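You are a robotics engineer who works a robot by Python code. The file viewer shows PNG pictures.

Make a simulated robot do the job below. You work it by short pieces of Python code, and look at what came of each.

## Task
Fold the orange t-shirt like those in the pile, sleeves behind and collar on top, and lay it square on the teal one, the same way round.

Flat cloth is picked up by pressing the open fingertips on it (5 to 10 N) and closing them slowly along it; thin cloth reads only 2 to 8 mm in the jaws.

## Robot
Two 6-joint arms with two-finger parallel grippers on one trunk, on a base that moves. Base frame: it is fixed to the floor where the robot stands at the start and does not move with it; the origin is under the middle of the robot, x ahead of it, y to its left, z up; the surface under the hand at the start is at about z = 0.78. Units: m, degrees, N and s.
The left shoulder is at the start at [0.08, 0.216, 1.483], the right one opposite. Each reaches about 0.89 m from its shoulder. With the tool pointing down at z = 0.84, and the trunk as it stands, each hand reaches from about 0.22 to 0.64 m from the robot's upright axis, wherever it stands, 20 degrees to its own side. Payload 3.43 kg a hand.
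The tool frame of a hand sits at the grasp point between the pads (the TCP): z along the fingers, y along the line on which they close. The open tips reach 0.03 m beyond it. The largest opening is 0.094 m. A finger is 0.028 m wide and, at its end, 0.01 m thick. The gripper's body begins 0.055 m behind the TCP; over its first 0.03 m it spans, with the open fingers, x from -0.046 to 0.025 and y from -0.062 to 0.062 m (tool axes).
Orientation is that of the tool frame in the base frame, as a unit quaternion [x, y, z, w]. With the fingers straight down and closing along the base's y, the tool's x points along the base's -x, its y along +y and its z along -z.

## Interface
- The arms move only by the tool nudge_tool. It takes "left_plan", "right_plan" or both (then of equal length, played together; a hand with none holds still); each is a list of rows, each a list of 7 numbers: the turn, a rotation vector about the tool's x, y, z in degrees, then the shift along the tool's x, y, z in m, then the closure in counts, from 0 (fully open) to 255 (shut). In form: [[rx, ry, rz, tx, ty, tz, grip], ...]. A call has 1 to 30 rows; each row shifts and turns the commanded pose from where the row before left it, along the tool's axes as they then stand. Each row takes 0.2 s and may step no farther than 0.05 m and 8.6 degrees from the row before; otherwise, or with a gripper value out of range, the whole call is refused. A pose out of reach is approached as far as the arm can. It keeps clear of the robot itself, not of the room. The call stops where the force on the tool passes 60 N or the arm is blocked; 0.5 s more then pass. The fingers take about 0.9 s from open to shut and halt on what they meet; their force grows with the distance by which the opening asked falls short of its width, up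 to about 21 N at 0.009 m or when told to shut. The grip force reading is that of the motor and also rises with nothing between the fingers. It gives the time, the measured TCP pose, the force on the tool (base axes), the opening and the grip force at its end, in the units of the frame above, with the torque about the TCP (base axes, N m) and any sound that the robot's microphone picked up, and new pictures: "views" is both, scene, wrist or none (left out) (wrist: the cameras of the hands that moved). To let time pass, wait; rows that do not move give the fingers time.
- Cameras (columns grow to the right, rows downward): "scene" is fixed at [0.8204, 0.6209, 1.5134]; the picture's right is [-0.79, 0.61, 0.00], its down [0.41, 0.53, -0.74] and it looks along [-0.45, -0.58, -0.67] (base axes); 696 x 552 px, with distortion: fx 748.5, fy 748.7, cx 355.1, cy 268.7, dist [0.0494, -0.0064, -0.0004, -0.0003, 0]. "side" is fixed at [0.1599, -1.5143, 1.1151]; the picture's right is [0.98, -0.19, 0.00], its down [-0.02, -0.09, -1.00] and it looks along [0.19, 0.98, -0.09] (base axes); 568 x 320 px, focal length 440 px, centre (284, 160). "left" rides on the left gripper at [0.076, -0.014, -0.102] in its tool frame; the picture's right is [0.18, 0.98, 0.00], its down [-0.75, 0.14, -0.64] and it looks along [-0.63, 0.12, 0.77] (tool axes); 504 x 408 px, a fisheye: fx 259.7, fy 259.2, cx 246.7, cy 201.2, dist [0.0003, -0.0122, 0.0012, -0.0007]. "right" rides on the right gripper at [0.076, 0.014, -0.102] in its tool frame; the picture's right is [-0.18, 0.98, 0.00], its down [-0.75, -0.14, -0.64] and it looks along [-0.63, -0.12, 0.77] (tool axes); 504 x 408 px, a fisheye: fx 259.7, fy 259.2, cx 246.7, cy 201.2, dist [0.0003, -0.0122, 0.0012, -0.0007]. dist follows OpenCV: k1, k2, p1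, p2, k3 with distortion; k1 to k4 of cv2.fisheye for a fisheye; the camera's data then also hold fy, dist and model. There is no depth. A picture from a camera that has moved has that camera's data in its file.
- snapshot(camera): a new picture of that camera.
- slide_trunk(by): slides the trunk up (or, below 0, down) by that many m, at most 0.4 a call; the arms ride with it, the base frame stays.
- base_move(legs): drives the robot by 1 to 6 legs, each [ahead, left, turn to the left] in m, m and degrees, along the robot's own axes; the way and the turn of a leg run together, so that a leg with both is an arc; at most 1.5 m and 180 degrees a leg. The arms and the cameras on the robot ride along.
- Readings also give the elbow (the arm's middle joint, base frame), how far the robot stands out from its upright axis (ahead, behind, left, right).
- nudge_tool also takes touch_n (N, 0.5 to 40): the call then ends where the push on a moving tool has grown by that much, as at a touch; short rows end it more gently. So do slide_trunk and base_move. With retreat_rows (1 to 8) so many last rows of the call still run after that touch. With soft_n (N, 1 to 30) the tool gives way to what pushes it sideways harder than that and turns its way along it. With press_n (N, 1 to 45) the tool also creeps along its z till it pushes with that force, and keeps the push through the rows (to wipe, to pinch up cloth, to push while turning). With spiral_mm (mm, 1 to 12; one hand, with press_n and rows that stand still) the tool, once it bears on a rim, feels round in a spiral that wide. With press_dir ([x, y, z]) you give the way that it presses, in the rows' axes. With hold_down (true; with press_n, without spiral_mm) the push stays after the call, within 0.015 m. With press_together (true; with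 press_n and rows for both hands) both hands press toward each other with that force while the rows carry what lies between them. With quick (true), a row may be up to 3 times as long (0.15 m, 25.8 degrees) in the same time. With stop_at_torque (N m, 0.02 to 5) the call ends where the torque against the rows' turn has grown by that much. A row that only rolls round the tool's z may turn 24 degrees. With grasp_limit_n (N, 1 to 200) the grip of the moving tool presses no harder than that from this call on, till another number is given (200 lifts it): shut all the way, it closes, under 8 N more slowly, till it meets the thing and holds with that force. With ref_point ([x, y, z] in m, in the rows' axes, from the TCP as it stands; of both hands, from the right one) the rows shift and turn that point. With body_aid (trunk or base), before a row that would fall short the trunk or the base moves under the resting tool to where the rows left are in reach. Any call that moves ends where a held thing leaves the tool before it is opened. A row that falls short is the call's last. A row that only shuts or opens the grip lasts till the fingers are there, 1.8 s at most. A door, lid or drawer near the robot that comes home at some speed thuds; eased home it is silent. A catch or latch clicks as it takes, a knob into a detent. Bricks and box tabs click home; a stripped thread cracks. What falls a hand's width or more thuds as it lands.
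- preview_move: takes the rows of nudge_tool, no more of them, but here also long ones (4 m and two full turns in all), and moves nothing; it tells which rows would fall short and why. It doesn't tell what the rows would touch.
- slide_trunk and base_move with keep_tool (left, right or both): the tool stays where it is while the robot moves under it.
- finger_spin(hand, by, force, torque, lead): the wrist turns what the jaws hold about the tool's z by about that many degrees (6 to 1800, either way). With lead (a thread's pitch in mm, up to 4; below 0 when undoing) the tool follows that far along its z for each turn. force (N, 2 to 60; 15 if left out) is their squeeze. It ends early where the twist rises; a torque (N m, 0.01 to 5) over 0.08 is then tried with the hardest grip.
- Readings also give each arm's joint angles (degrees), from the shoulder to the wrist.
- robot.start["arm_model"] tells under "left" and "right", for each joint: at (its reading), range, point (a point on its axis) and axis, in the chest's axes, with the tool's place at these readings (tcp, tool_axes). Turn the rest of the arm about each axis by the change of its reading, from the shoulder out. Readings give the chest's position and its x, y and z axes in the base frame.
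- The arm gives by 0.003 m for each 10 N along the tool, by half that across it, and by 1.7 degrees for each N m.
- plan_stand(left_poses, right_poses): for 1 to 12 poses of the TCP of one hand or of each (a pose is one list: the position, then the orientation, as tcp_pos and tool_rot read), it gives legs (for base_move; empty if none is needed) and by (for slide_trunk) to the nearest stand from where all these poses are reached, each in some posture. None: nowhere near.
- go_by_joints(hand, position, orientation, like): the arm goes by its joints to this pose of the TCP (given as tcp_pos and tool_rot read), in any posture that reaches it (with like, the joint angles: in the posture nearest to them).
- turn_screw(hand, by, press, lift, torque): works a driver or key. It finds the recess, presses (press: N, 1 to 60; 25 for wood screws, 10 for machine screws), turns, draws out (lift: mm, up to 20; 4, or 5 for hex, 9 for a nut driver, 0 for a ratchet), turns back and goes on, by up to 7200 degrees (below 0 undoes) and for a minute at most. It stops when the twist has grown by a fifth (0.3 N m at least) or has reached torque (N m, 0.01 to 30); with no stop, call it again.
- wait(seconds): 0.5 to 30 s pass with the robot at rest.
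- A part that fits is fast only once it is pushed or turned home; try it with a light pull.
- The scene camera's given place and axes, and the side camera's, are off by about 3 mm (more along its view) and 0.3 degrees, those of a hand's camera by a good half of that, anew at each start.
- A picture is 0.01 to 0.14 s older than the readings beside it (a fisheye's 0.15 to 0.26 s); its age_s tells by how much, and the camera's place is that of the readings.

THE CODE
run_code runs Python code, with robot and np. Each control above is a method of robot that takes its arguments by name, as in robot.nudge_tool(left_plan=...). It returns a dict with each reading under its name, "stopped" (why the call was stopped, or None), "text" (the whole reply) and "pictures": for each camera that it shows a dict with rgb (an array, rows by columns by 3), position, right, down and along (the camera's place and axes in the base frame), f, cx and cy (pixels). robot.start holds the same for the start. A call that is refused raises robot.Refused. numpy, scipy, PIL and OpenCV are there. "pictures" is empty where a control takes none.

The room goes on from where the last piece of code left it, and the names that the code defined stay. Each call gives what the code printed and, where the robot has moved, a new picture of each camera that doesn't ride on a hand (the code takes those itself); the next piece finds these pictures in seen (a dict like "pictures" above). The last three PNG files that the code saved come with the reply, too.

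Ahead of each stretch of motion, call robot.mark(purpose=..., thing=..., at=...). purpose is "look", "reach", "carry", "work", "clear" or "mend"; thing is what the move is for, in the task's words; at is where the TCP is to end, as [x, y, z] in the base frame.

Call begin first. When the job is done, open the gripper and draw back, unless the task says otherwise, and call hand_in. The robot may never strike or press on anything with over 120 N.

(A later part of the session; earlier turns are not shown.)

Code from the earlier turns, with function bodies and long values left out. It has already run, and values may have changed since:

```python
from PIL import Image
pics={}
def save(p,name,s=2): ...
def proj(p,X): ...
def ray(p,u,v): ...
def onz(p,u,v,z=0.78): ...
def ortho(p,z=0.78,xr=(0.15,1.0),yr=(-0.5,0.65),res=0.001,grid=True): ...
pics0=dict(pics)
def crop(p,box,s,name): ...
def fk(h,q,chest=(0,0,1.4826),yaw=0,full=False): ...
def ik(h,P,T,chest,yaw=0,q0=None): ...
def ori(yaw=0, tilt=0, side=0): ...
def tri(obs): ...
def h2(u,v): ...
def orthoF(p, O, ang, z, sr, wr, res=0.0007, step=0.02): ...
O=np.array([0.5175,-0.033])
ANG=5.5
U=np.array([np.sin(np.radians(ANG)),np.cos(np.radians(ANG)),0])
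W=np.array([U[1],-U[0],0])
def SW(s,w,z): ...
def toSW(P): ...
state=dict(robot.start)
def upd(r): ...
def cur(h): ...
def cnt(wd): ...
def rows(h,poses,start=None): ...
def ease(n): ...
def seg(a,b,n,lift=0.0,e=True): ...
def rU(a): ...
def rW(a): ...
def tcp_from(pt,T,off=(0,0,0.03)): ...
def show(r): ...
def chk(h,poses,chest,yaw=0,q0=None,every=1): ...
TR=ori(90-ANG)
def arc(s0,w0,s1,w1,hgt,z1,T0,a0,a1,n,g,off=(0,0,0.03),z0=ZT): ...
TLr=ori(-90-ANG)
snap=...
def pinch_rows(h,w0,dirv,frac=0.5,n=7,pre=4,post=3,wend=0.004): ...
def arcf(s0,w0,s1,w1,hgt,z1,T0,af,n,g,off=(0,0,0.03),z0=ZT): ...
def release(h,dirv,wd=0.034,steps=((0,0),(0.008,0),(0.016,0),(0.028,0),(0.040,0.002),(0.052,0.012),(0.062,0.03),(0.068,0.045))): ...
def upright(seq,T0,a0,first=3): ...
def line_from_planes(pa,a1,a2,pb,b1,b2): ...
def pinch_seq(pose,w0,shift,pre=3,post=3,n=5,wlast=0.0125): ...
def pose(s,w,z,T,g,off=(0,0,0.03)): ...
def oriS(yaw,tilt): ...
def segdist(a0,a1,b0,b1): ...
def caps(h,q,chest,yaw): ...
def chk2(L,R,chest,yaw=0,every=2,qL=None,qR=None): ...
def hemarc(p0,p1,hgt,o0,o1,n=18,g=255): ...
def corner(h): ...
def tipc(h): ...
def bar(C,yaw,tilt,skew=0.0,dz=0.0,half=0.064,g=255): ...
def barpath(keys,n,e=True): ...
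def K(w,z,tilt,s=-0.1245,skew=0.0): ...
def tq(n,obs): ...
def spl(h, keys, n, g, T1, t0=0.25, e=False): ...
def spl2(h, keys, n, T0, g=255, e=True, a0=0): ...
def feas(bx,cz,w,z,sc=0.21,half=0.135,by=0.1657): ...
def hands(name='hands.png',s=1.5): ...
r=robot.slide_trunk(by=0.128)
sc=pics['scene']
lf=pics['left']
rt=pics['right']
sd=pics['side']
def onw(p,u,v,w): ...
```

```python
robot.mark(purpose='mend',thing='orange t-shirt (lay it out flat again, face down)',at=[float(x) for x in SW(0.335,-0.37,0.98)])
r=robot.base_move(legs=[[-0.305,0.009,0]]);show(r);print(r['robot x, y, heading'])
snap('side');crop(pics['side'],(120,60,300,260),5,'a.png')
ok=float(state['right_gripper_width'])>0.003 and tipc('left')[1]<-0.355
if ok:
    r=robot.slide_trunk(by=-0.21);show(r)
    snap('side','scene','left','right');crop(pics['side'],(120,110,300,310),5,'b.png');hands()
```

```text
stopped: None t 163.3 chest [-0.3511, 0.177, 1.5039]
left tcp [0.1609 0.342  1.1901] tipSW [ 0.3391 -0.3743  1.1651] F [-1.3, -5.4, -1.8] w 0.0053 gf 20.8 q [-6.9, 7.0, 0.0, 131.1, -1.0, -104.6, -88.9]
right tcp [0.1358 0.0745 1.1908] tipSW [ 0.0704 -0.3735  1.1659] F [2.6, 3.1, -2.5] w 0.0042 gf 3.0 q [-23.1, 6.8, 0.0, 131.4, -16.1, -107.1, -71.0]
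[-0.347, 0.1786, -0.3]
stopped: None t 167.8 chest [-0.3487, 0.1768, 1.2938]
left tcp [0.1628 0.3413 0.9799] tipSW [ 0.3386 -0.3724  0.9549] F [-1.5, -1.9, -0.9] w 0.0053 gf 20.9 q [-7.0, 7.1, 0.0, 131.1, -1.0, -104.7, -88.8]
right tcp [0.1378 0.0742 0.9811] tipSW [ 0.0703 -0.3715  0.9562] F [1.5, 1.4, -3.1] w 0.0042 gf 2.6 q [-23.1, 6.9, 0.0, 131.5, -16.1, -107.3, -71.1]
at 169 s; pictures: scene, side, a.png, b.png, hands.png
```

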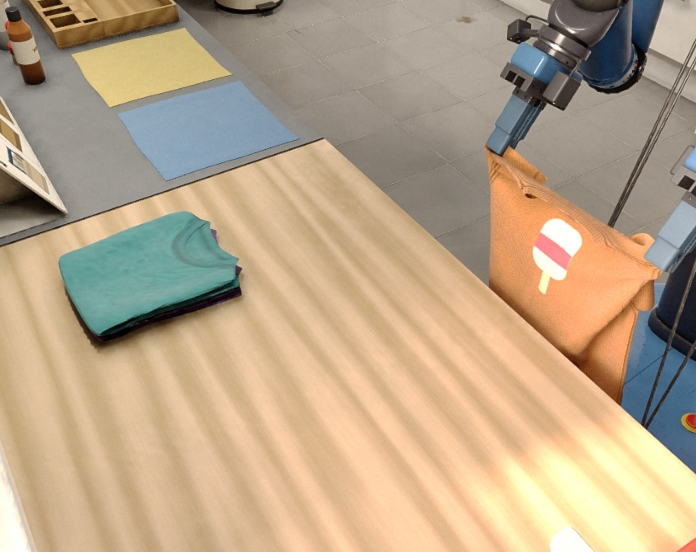

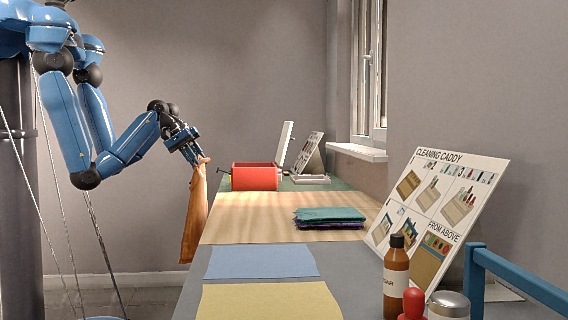

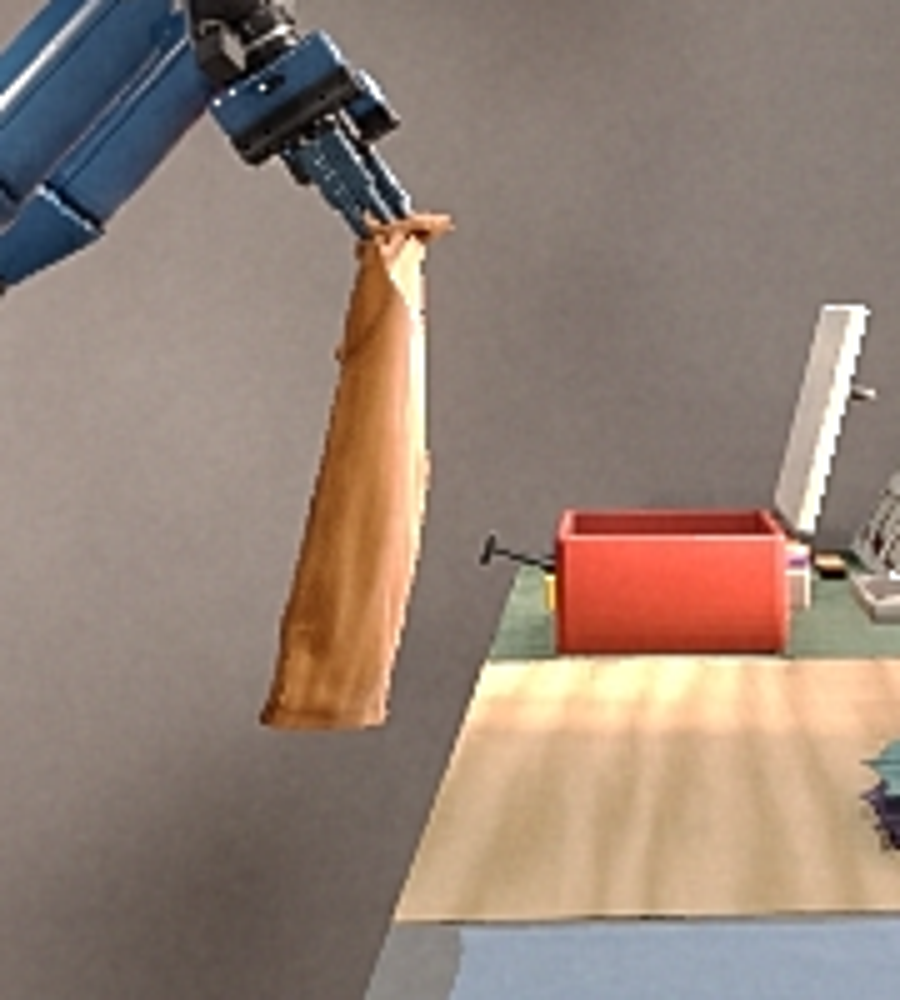

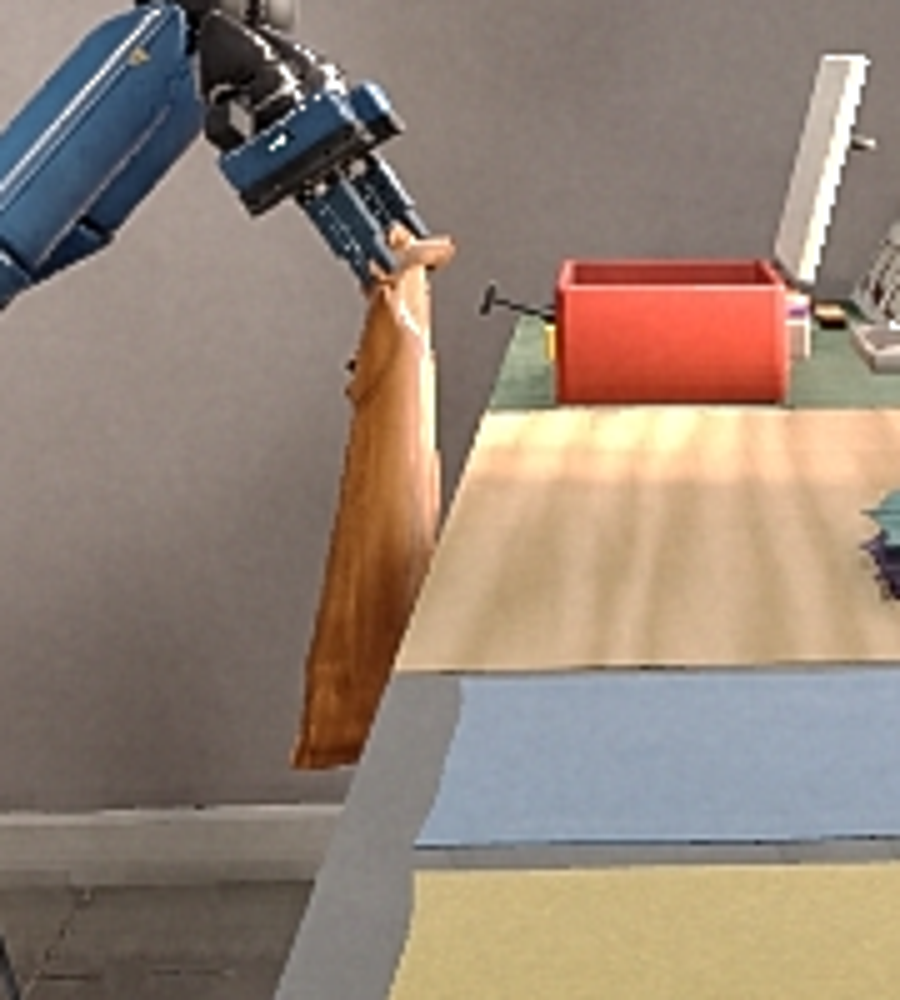

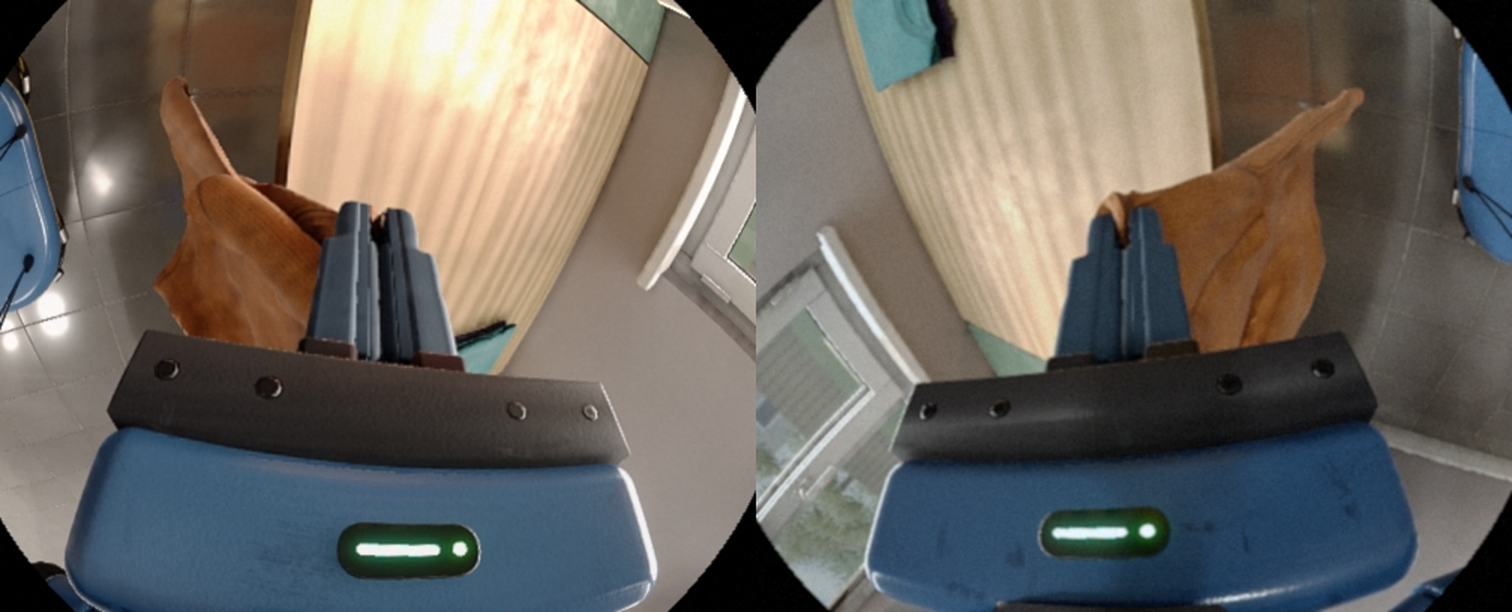

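```python
robot.mark(purpose='mend',thing='orange t-shirt (draw it flat over the table edge)',at=[float(x) for x in SW(0.338,-0.03,0.86)])
r=robot.base_move(legs=[[0.205,-0.019,0]]);show(r);print(r['robot x, y, heading'])
sl,sr=0.337,0.071
n=11
L=spl2('left',[(sl,-0.11,0.89,22),(sl,-0.07,0.85,12),(sl,-0.04,0.835,6)],n,TLr,a0=34)
R=spl2('right',[(sr,-0.11,0.89,22),(sr,-0.07,0.85,12),(sr,-0.04,0.835,6)],n,TR,a0=34)
lp,rp=rows('left',L),rows('right',R)
pv=robot.preview_move(left_plan=lp,right_plan=rp);print(pv['text'][:300])
if pv['text'].startswith('every'):
    r=robot.nudge_tool(left_plan=lp,right_plan=rp,views='wrist');show(r)
    pics.update(r['pictures']);hands()
    snap('scene','side');save(pics['scene'],'scene.png',1.6);crop(pics['side'],(170,150,330,250),7,'a.png')
```

```text
stopped: None t 171.0 chest [-0.1468, 0.1567, 1.2937]
left tcp [0.3655 0.3197 0.9796] tipSW [ 0.3365 -0.1685  0.9546] F [-1.1, -3.1, -0.2] w 0.0053 gf 21.3 q [-7.0, 7.0, 0.0, 131.1, -1.0, -104.6, -88.8]
right tcp [0.3397 0.0528 0.9804] tipSW [ 0.0683 -0.1685  0.9555] F [1.0, 2.3, -3.2] w 0.0042 gf 2.5 q [-23.2, 6.8, 0.0, 131.4, -16.2, -107.1, -71.0]
[-0.1457, 0.1558, -0.5]
every row is in reach
stopped: None t 175.2 chest [-0.1451, 0.1568, 1.2937]
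left tcp [0.5089 0.3062 0.8644] tipSW [ 0.3367 -0.038   0.8346] F [-2.3, -1.7, -0.4] w 0.0053 gf 21.1 q [-6.2, 35.3, 0.0, 70.3, 0.1, -99.6, -89.0]
right tcp [0.4824 0.0417 0.864 ] tipSW [ 0.0711 -0.0391  0.8342] F [-0.2, 2.3, -1.1] w 0.004 gf 3.2 q [-11.3, 32.1, 0.0, 75.6, -1.5, -102.1, -73.8]
at 175 s; pictures: scene, side, hands.png, scene.png, a.png
```

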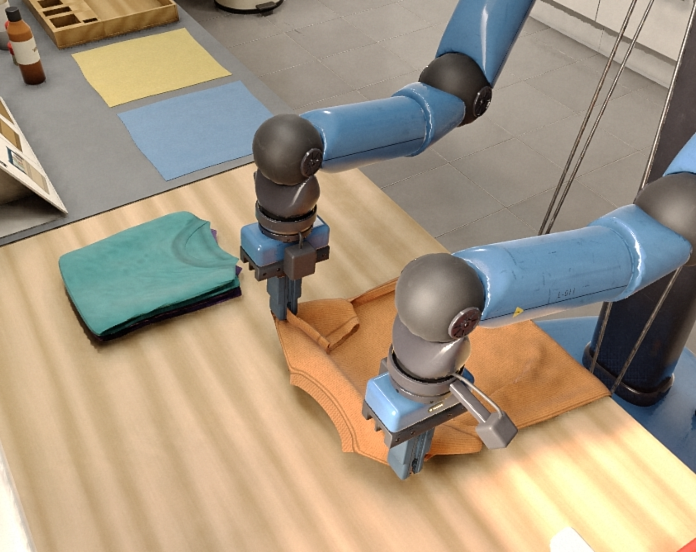

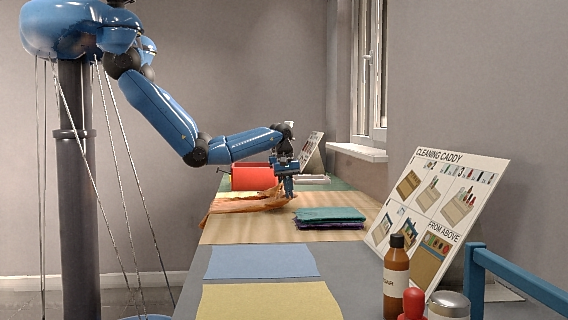

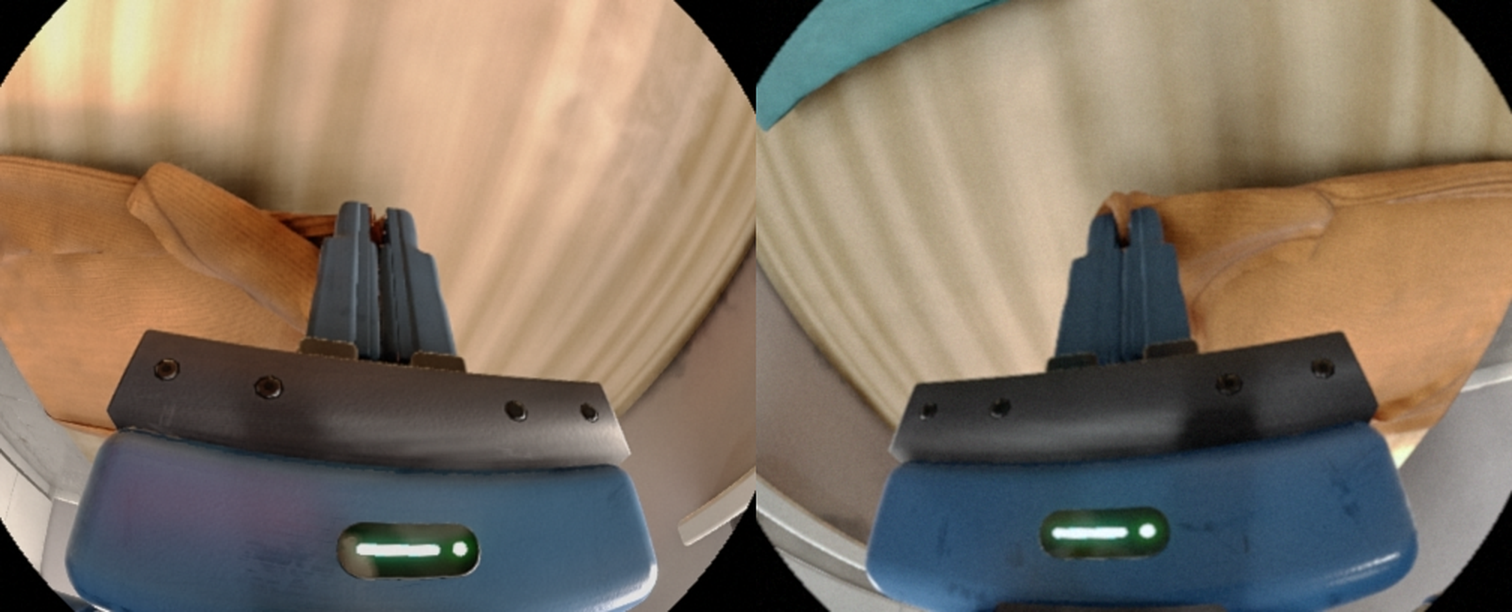

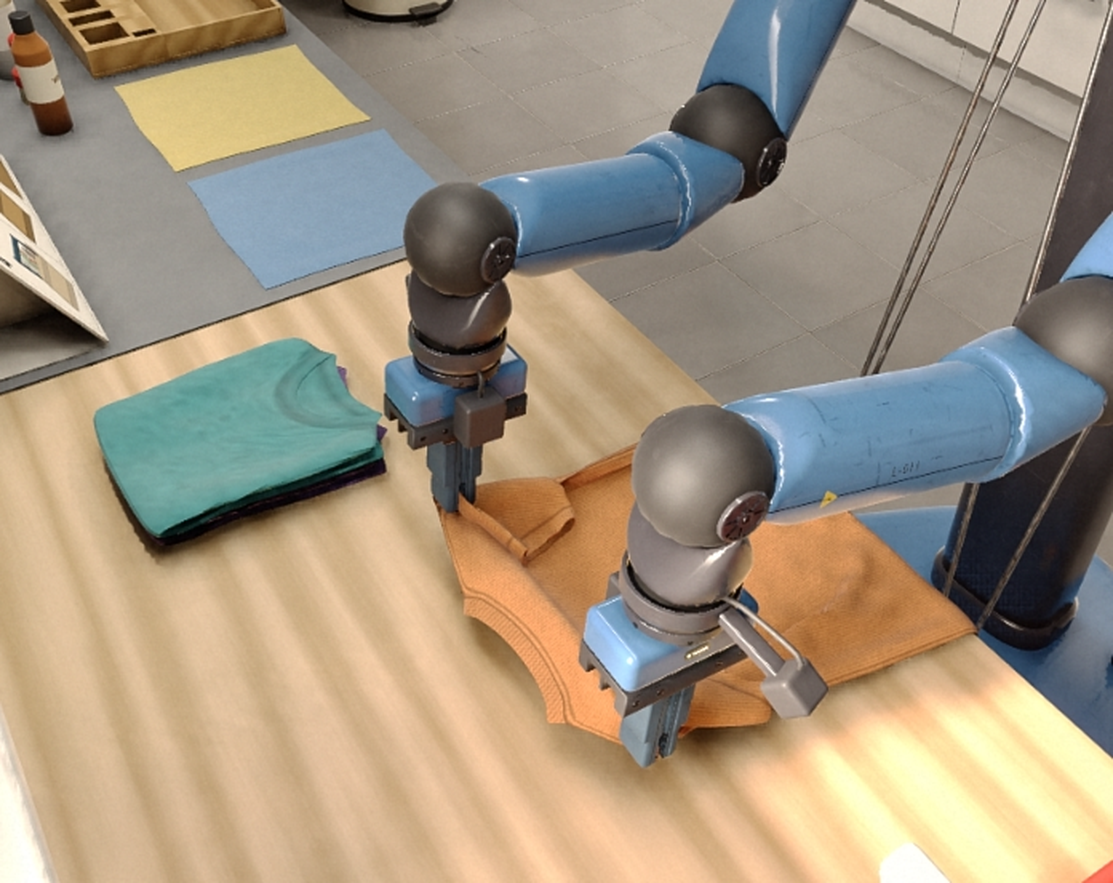

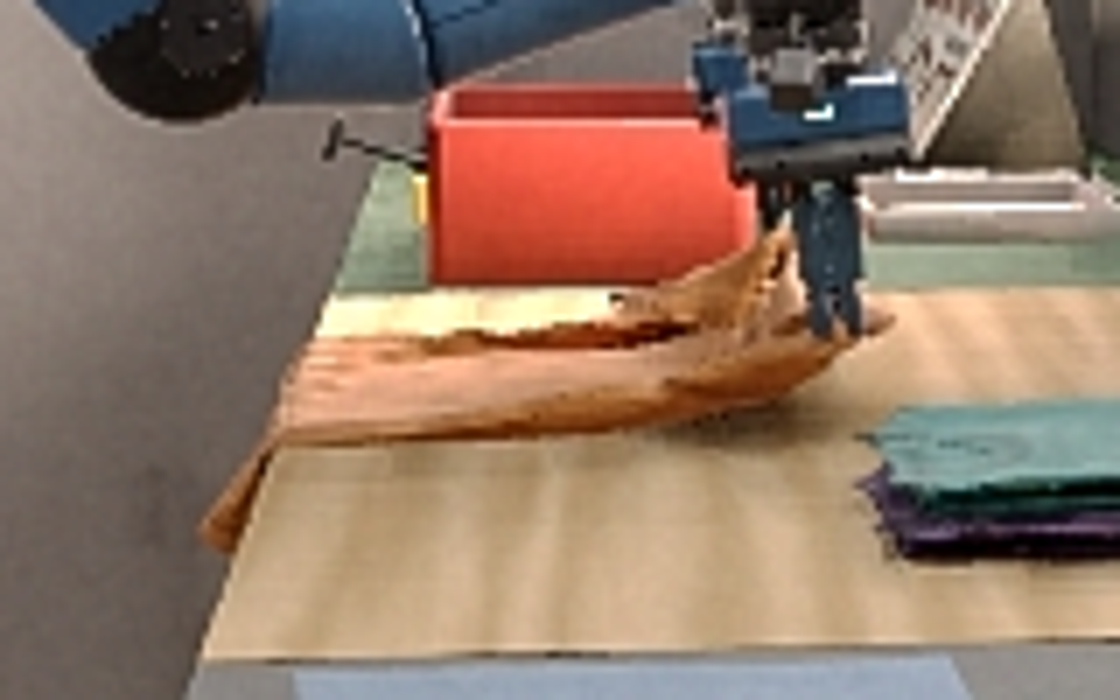

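```python
im=orthoF(pics['scene'],O,ANG,0.783,(-0.05,0.45),(-0.40,0.12),0.0006,0.02); Image.fromarray(im).save('ortho.png')
a=orthoF(pics['left'],O,ANG,0.783,(0.0,0.45),(-0.40,0.12),0.0007,0.02)
b=orthoF(pics['right'],O,ANG,0.783,(0.0,0.45),(-0.40,0.12),0.0007,0.02)
Image.fromarray(np.hstack([a,b])).save('b.png')
def ons(p,u,v,s):
    d=ray(p,u,v);P=np.array(p['position']);t=(s-toSW(P)[0])/(d@U);return toSW(P+t*d).round(3)
print(ons(pics['side'],170+212/7,150+545/7,0.06),ons(pics['side'],170+278/7,150+445/7,0.06))
```

```text
[ 0.06  -0.364  0.732] [ 0.06  -0.33   0.784]
at 175 s; pictures: ortho.png, b.png
```

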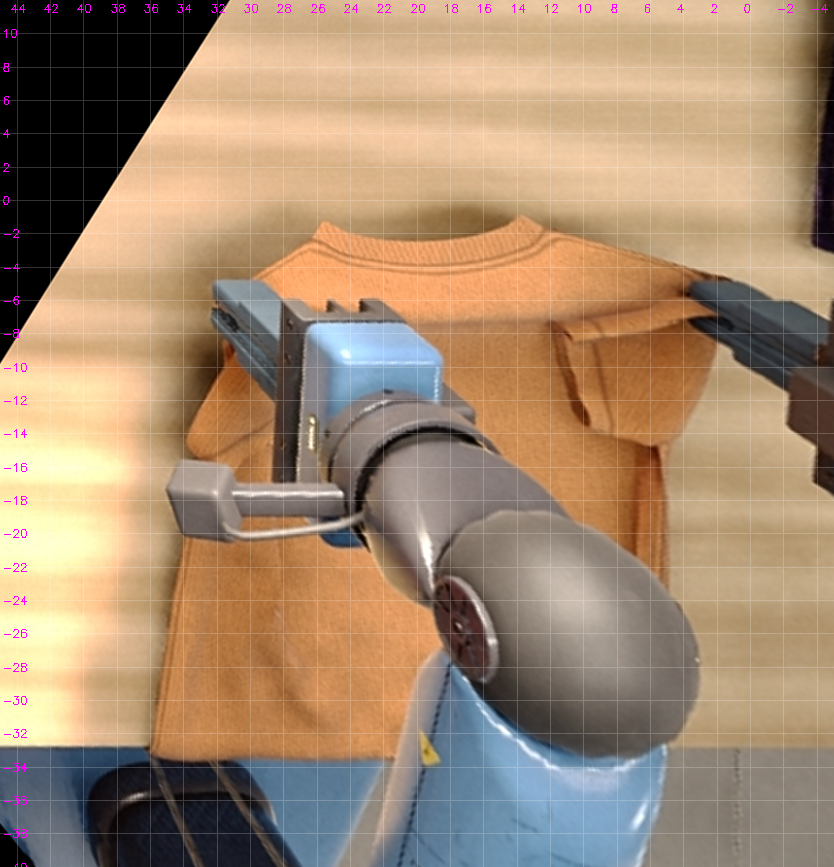

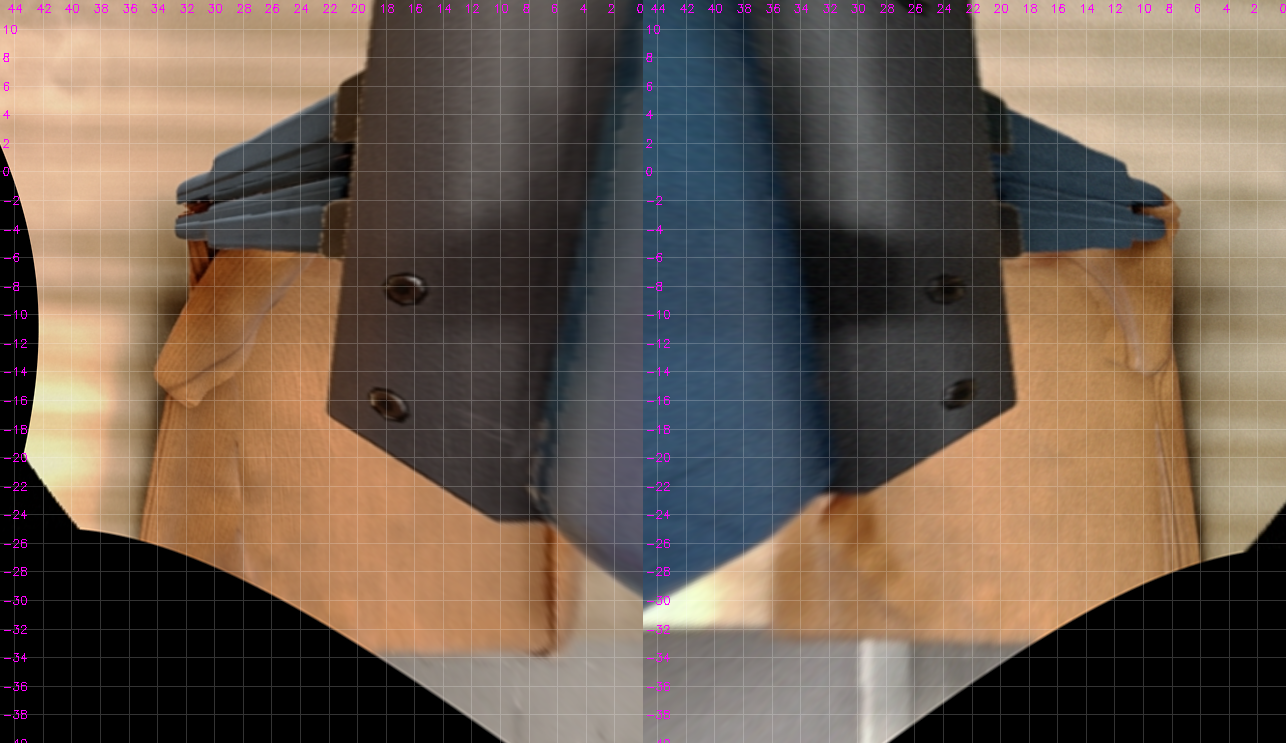

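```python
robot.mark(purpose='mend',thing='orange t-shirt (set the shoulders down and let go)',at=[float(x) for x in SW(0.337,0.0,0.82)])
def lay(h,s,T0):
    a=spl2(h,[(s,-0.012,0.828,3),(s,-0.003,0.808,0),(s,-0.001,0.790,0)],6,T0,a0=6)
    a+= [pose(s,0.003,0.790,T0,cnt(0.016)),pose(s,0.008,0.791,T0,cnt(0.028)),pose(s,0.010,0.792,T0,cnt(0.034)),pose(s,0.010,0.794,T0,cnt(0.034))]
    a+= [pose(s,0.010,0.808,T0,cnt(0.034)),pose(s,0.008,0.835,T0,cnt(0.034)),pose(s,0.004,0.86,T0,cnt(0.034))]
    return a
L=lay('left',0.337,TLr);R=lay('right',0.071,TR)
lp,rp=rows('left',L),rows('right',R)
pv=robot.preview_move(left_plan=lp,right_plan=rp);print(pv['text'][:300])
if pv['text'].startswith('every'):
    r=robot.nudge_tool(left_plan=lp,right_plan=rp,views='wrist');show(r)
    pics.update(r['pictures']);hands()
    snap('scene','side');save(pics['scene'],'scene.png',1.6);crop(pics['side'],(170,150,330,250),7,'a.png')
```

```text
every row is in reach
stopped: None t 178.5 chest [-0.1454, 0.1569, 1.2937]
left tcp [0.5524 0.3024 0.8902] tipSW [0.3372 0.0026 0.8602] F [0.0, 0.0, -2.3] w 0.0337 gf 0.0 q [-6.1, 49.7, 0.0, 48.3, -0.1, -97.9, -88.9]
right tcp [0.5275 0.0376 0.8901] tipSW [0.0712 0.0034 0.8601] F [0.8, -0.5, -0.4] w 0.0343 gf 0.1 q [-9.6, 45.1, 0.0, 57.1, 0.0, -101.9, -75.2]
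at 178 s; pictures: scene, side, hands.png, scene.png, a.png
```

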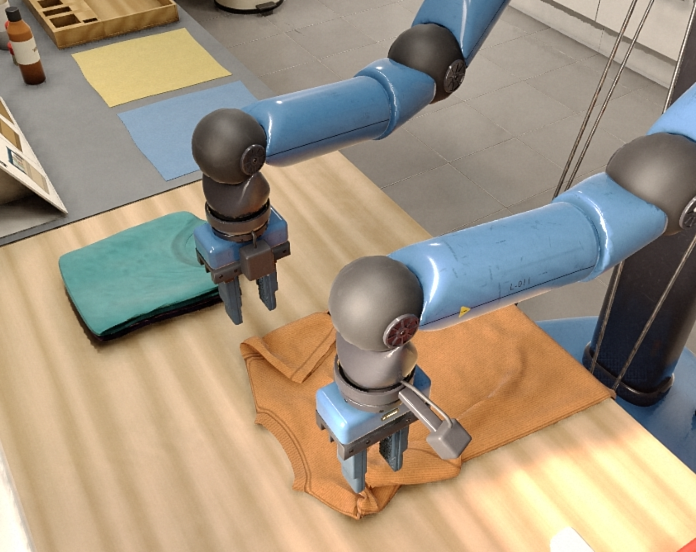

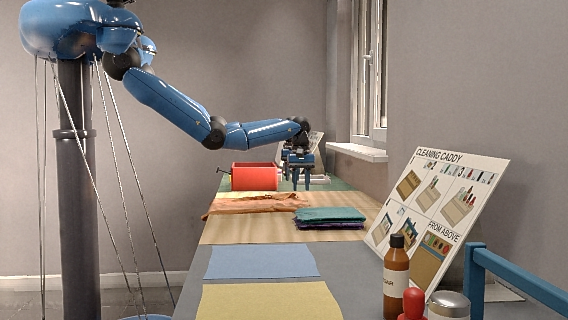

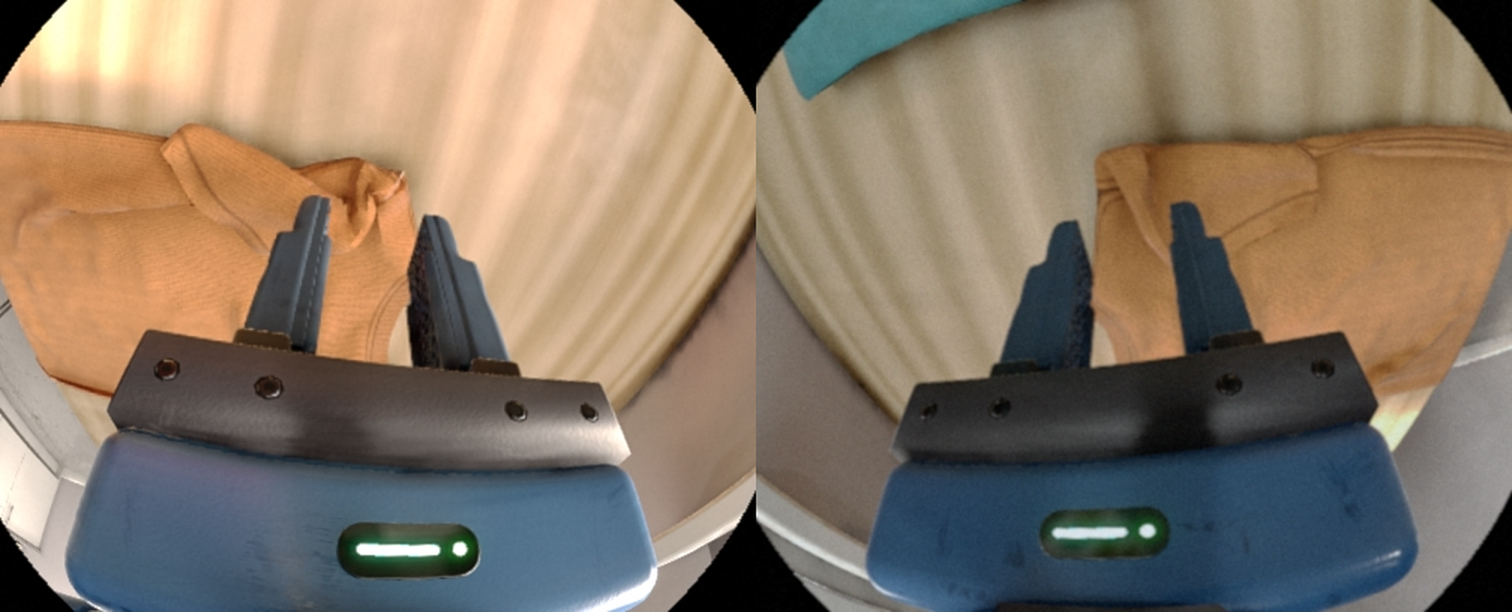

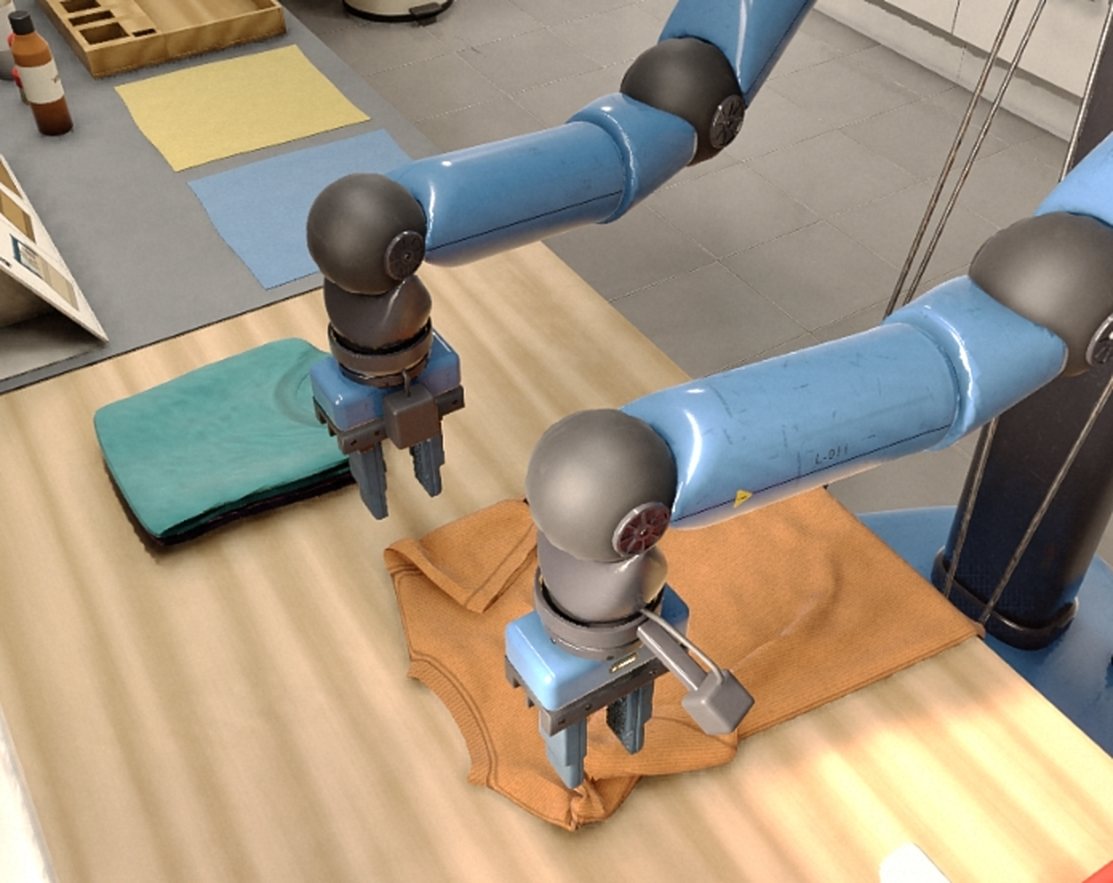

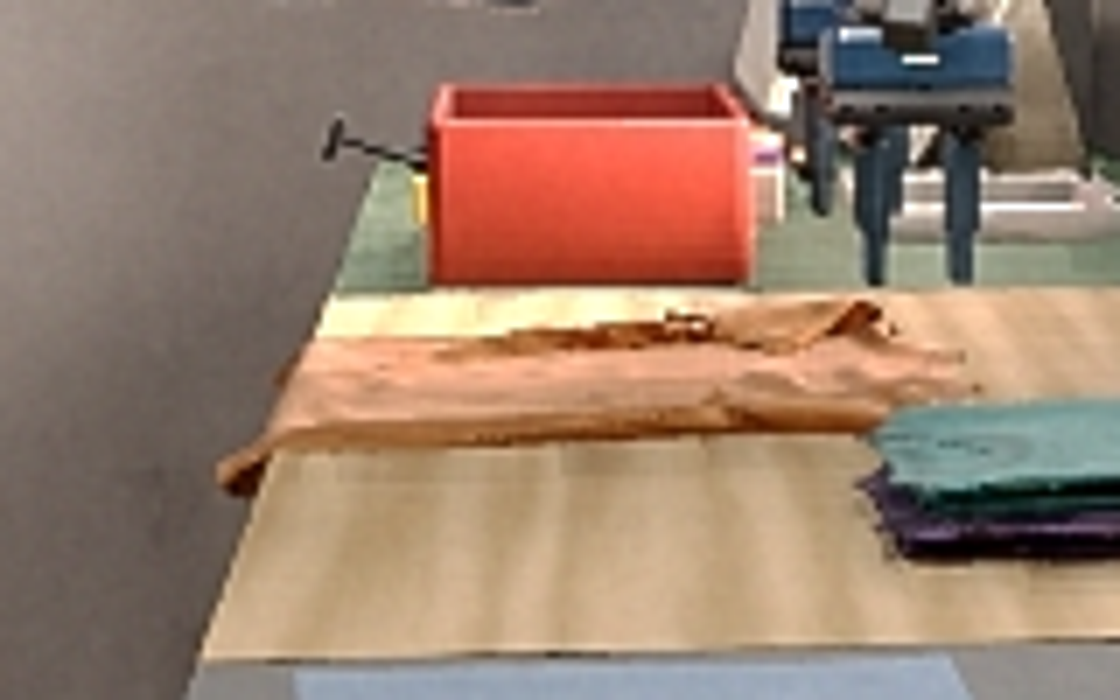

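```python
im=orthoF(pics['scene'],O,ANG,0.785,(-0.02,0.42),(-0.40,0.10),0.0005,0.02); Image.fromarray(im).save('ortho.png')
a=orthoF(pics['left'],O,ANG,0.787,(0.20,0.42),(-0.24,0.10),0.0004,0.02)
b=orthoF(pics['right'],O,ANG,0.787,(0.0,0.22),(-0.24,0.10),0.0004,0.02)
Image.fromarray(np.hstack([a,b])).save('b.png')
crop(pics['scene'],(225,290,485,530),4,'c.png')
print(ons(pics['side'],170+228/7,150+482/7,0.06))
```

```text
[ 0.06  -0.356  0.765]
at 178 s; pictures: ortho.png, b.png, c.png
```

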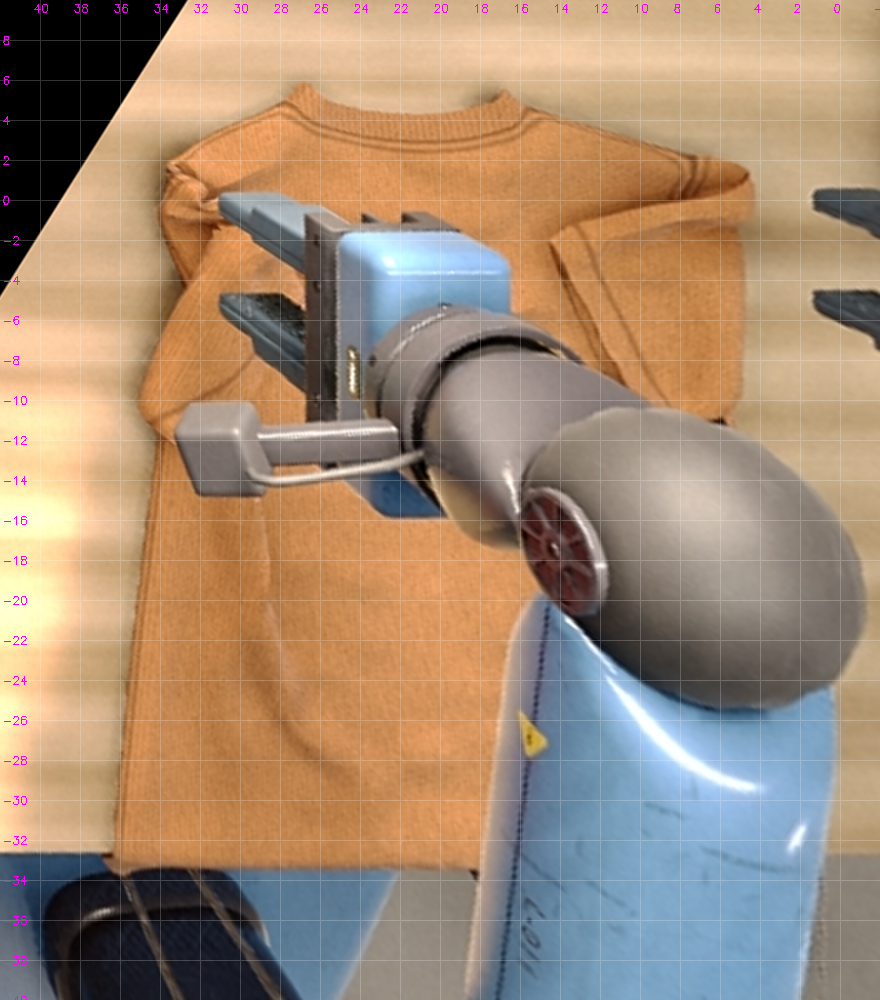

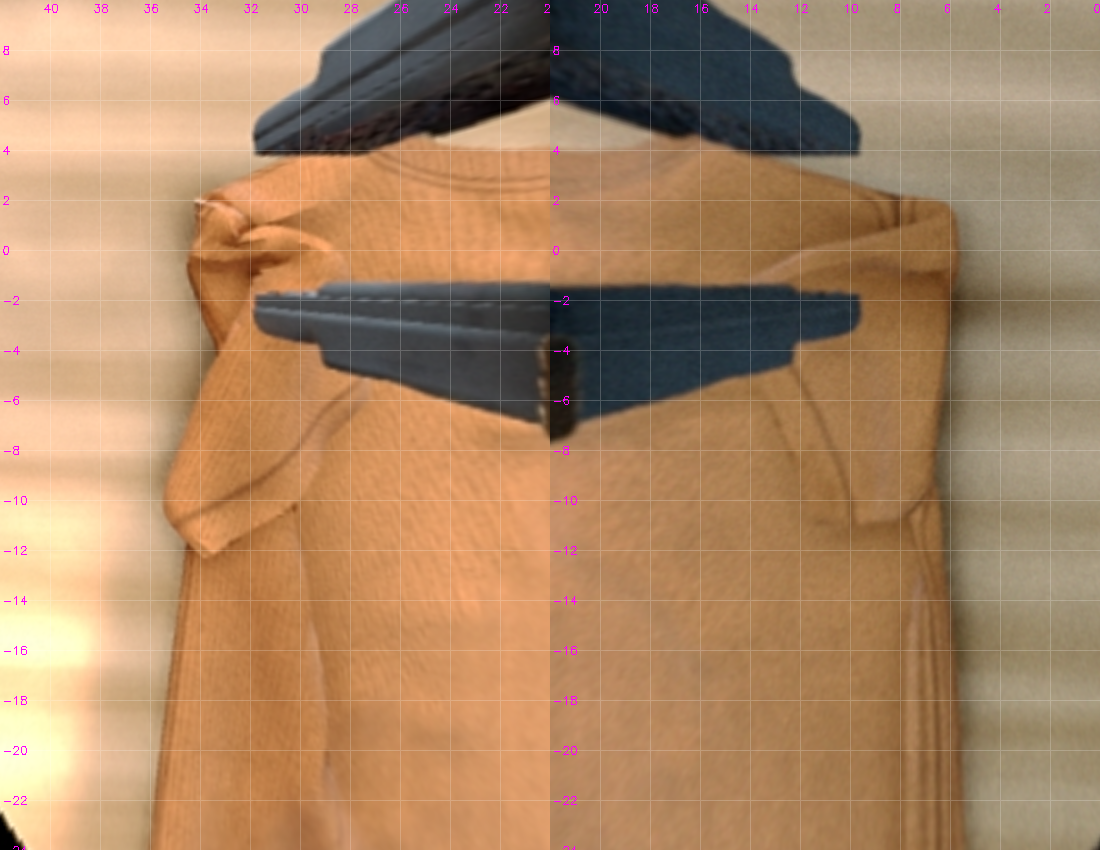

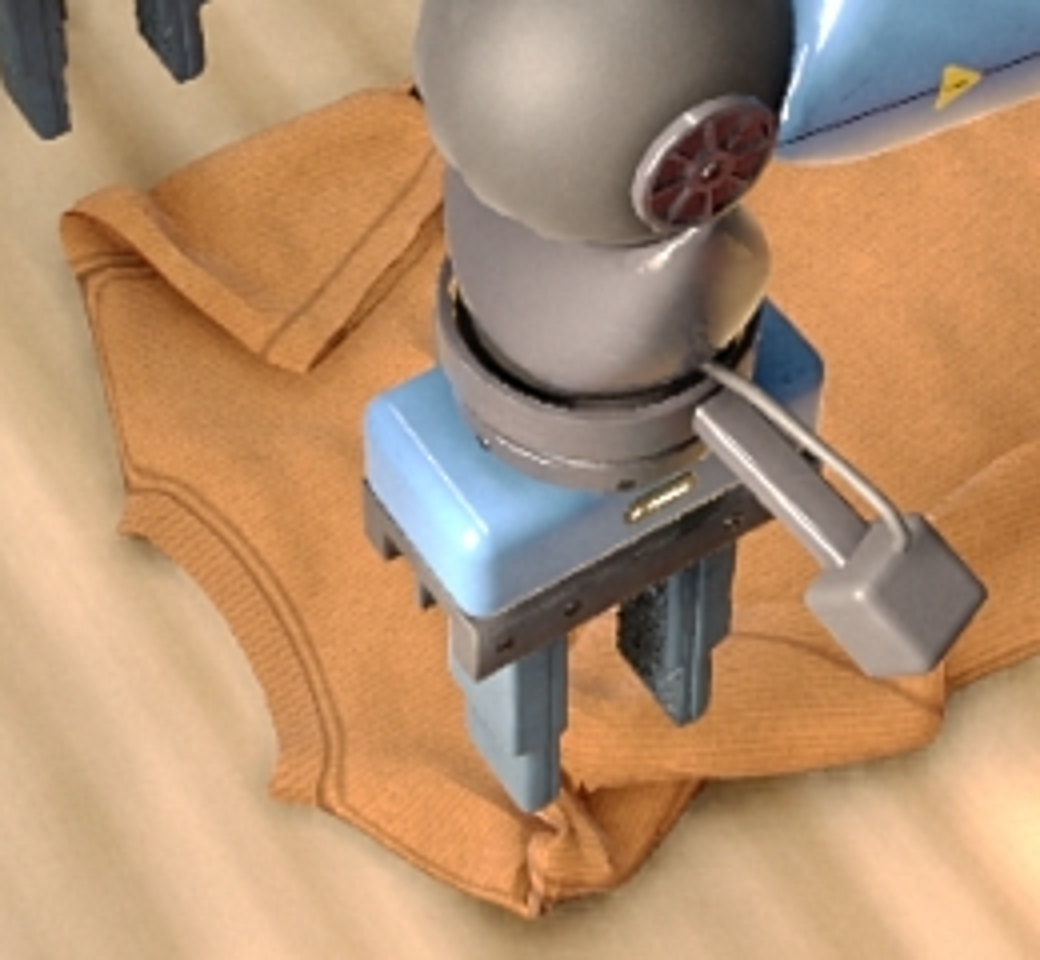

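```python
im=orthoF(pics0['scene'],O,ANG,0.783,(-0.02,0.56),(-0.36,0.28),0.0006,0.02); Image.fromarray(im).save('ortho0.png')
crop(pics0['scene'],(200,230,696,552),2,'c0.png')
```

```text
at 178 s; pictures: ortho0.png, c0.png
```

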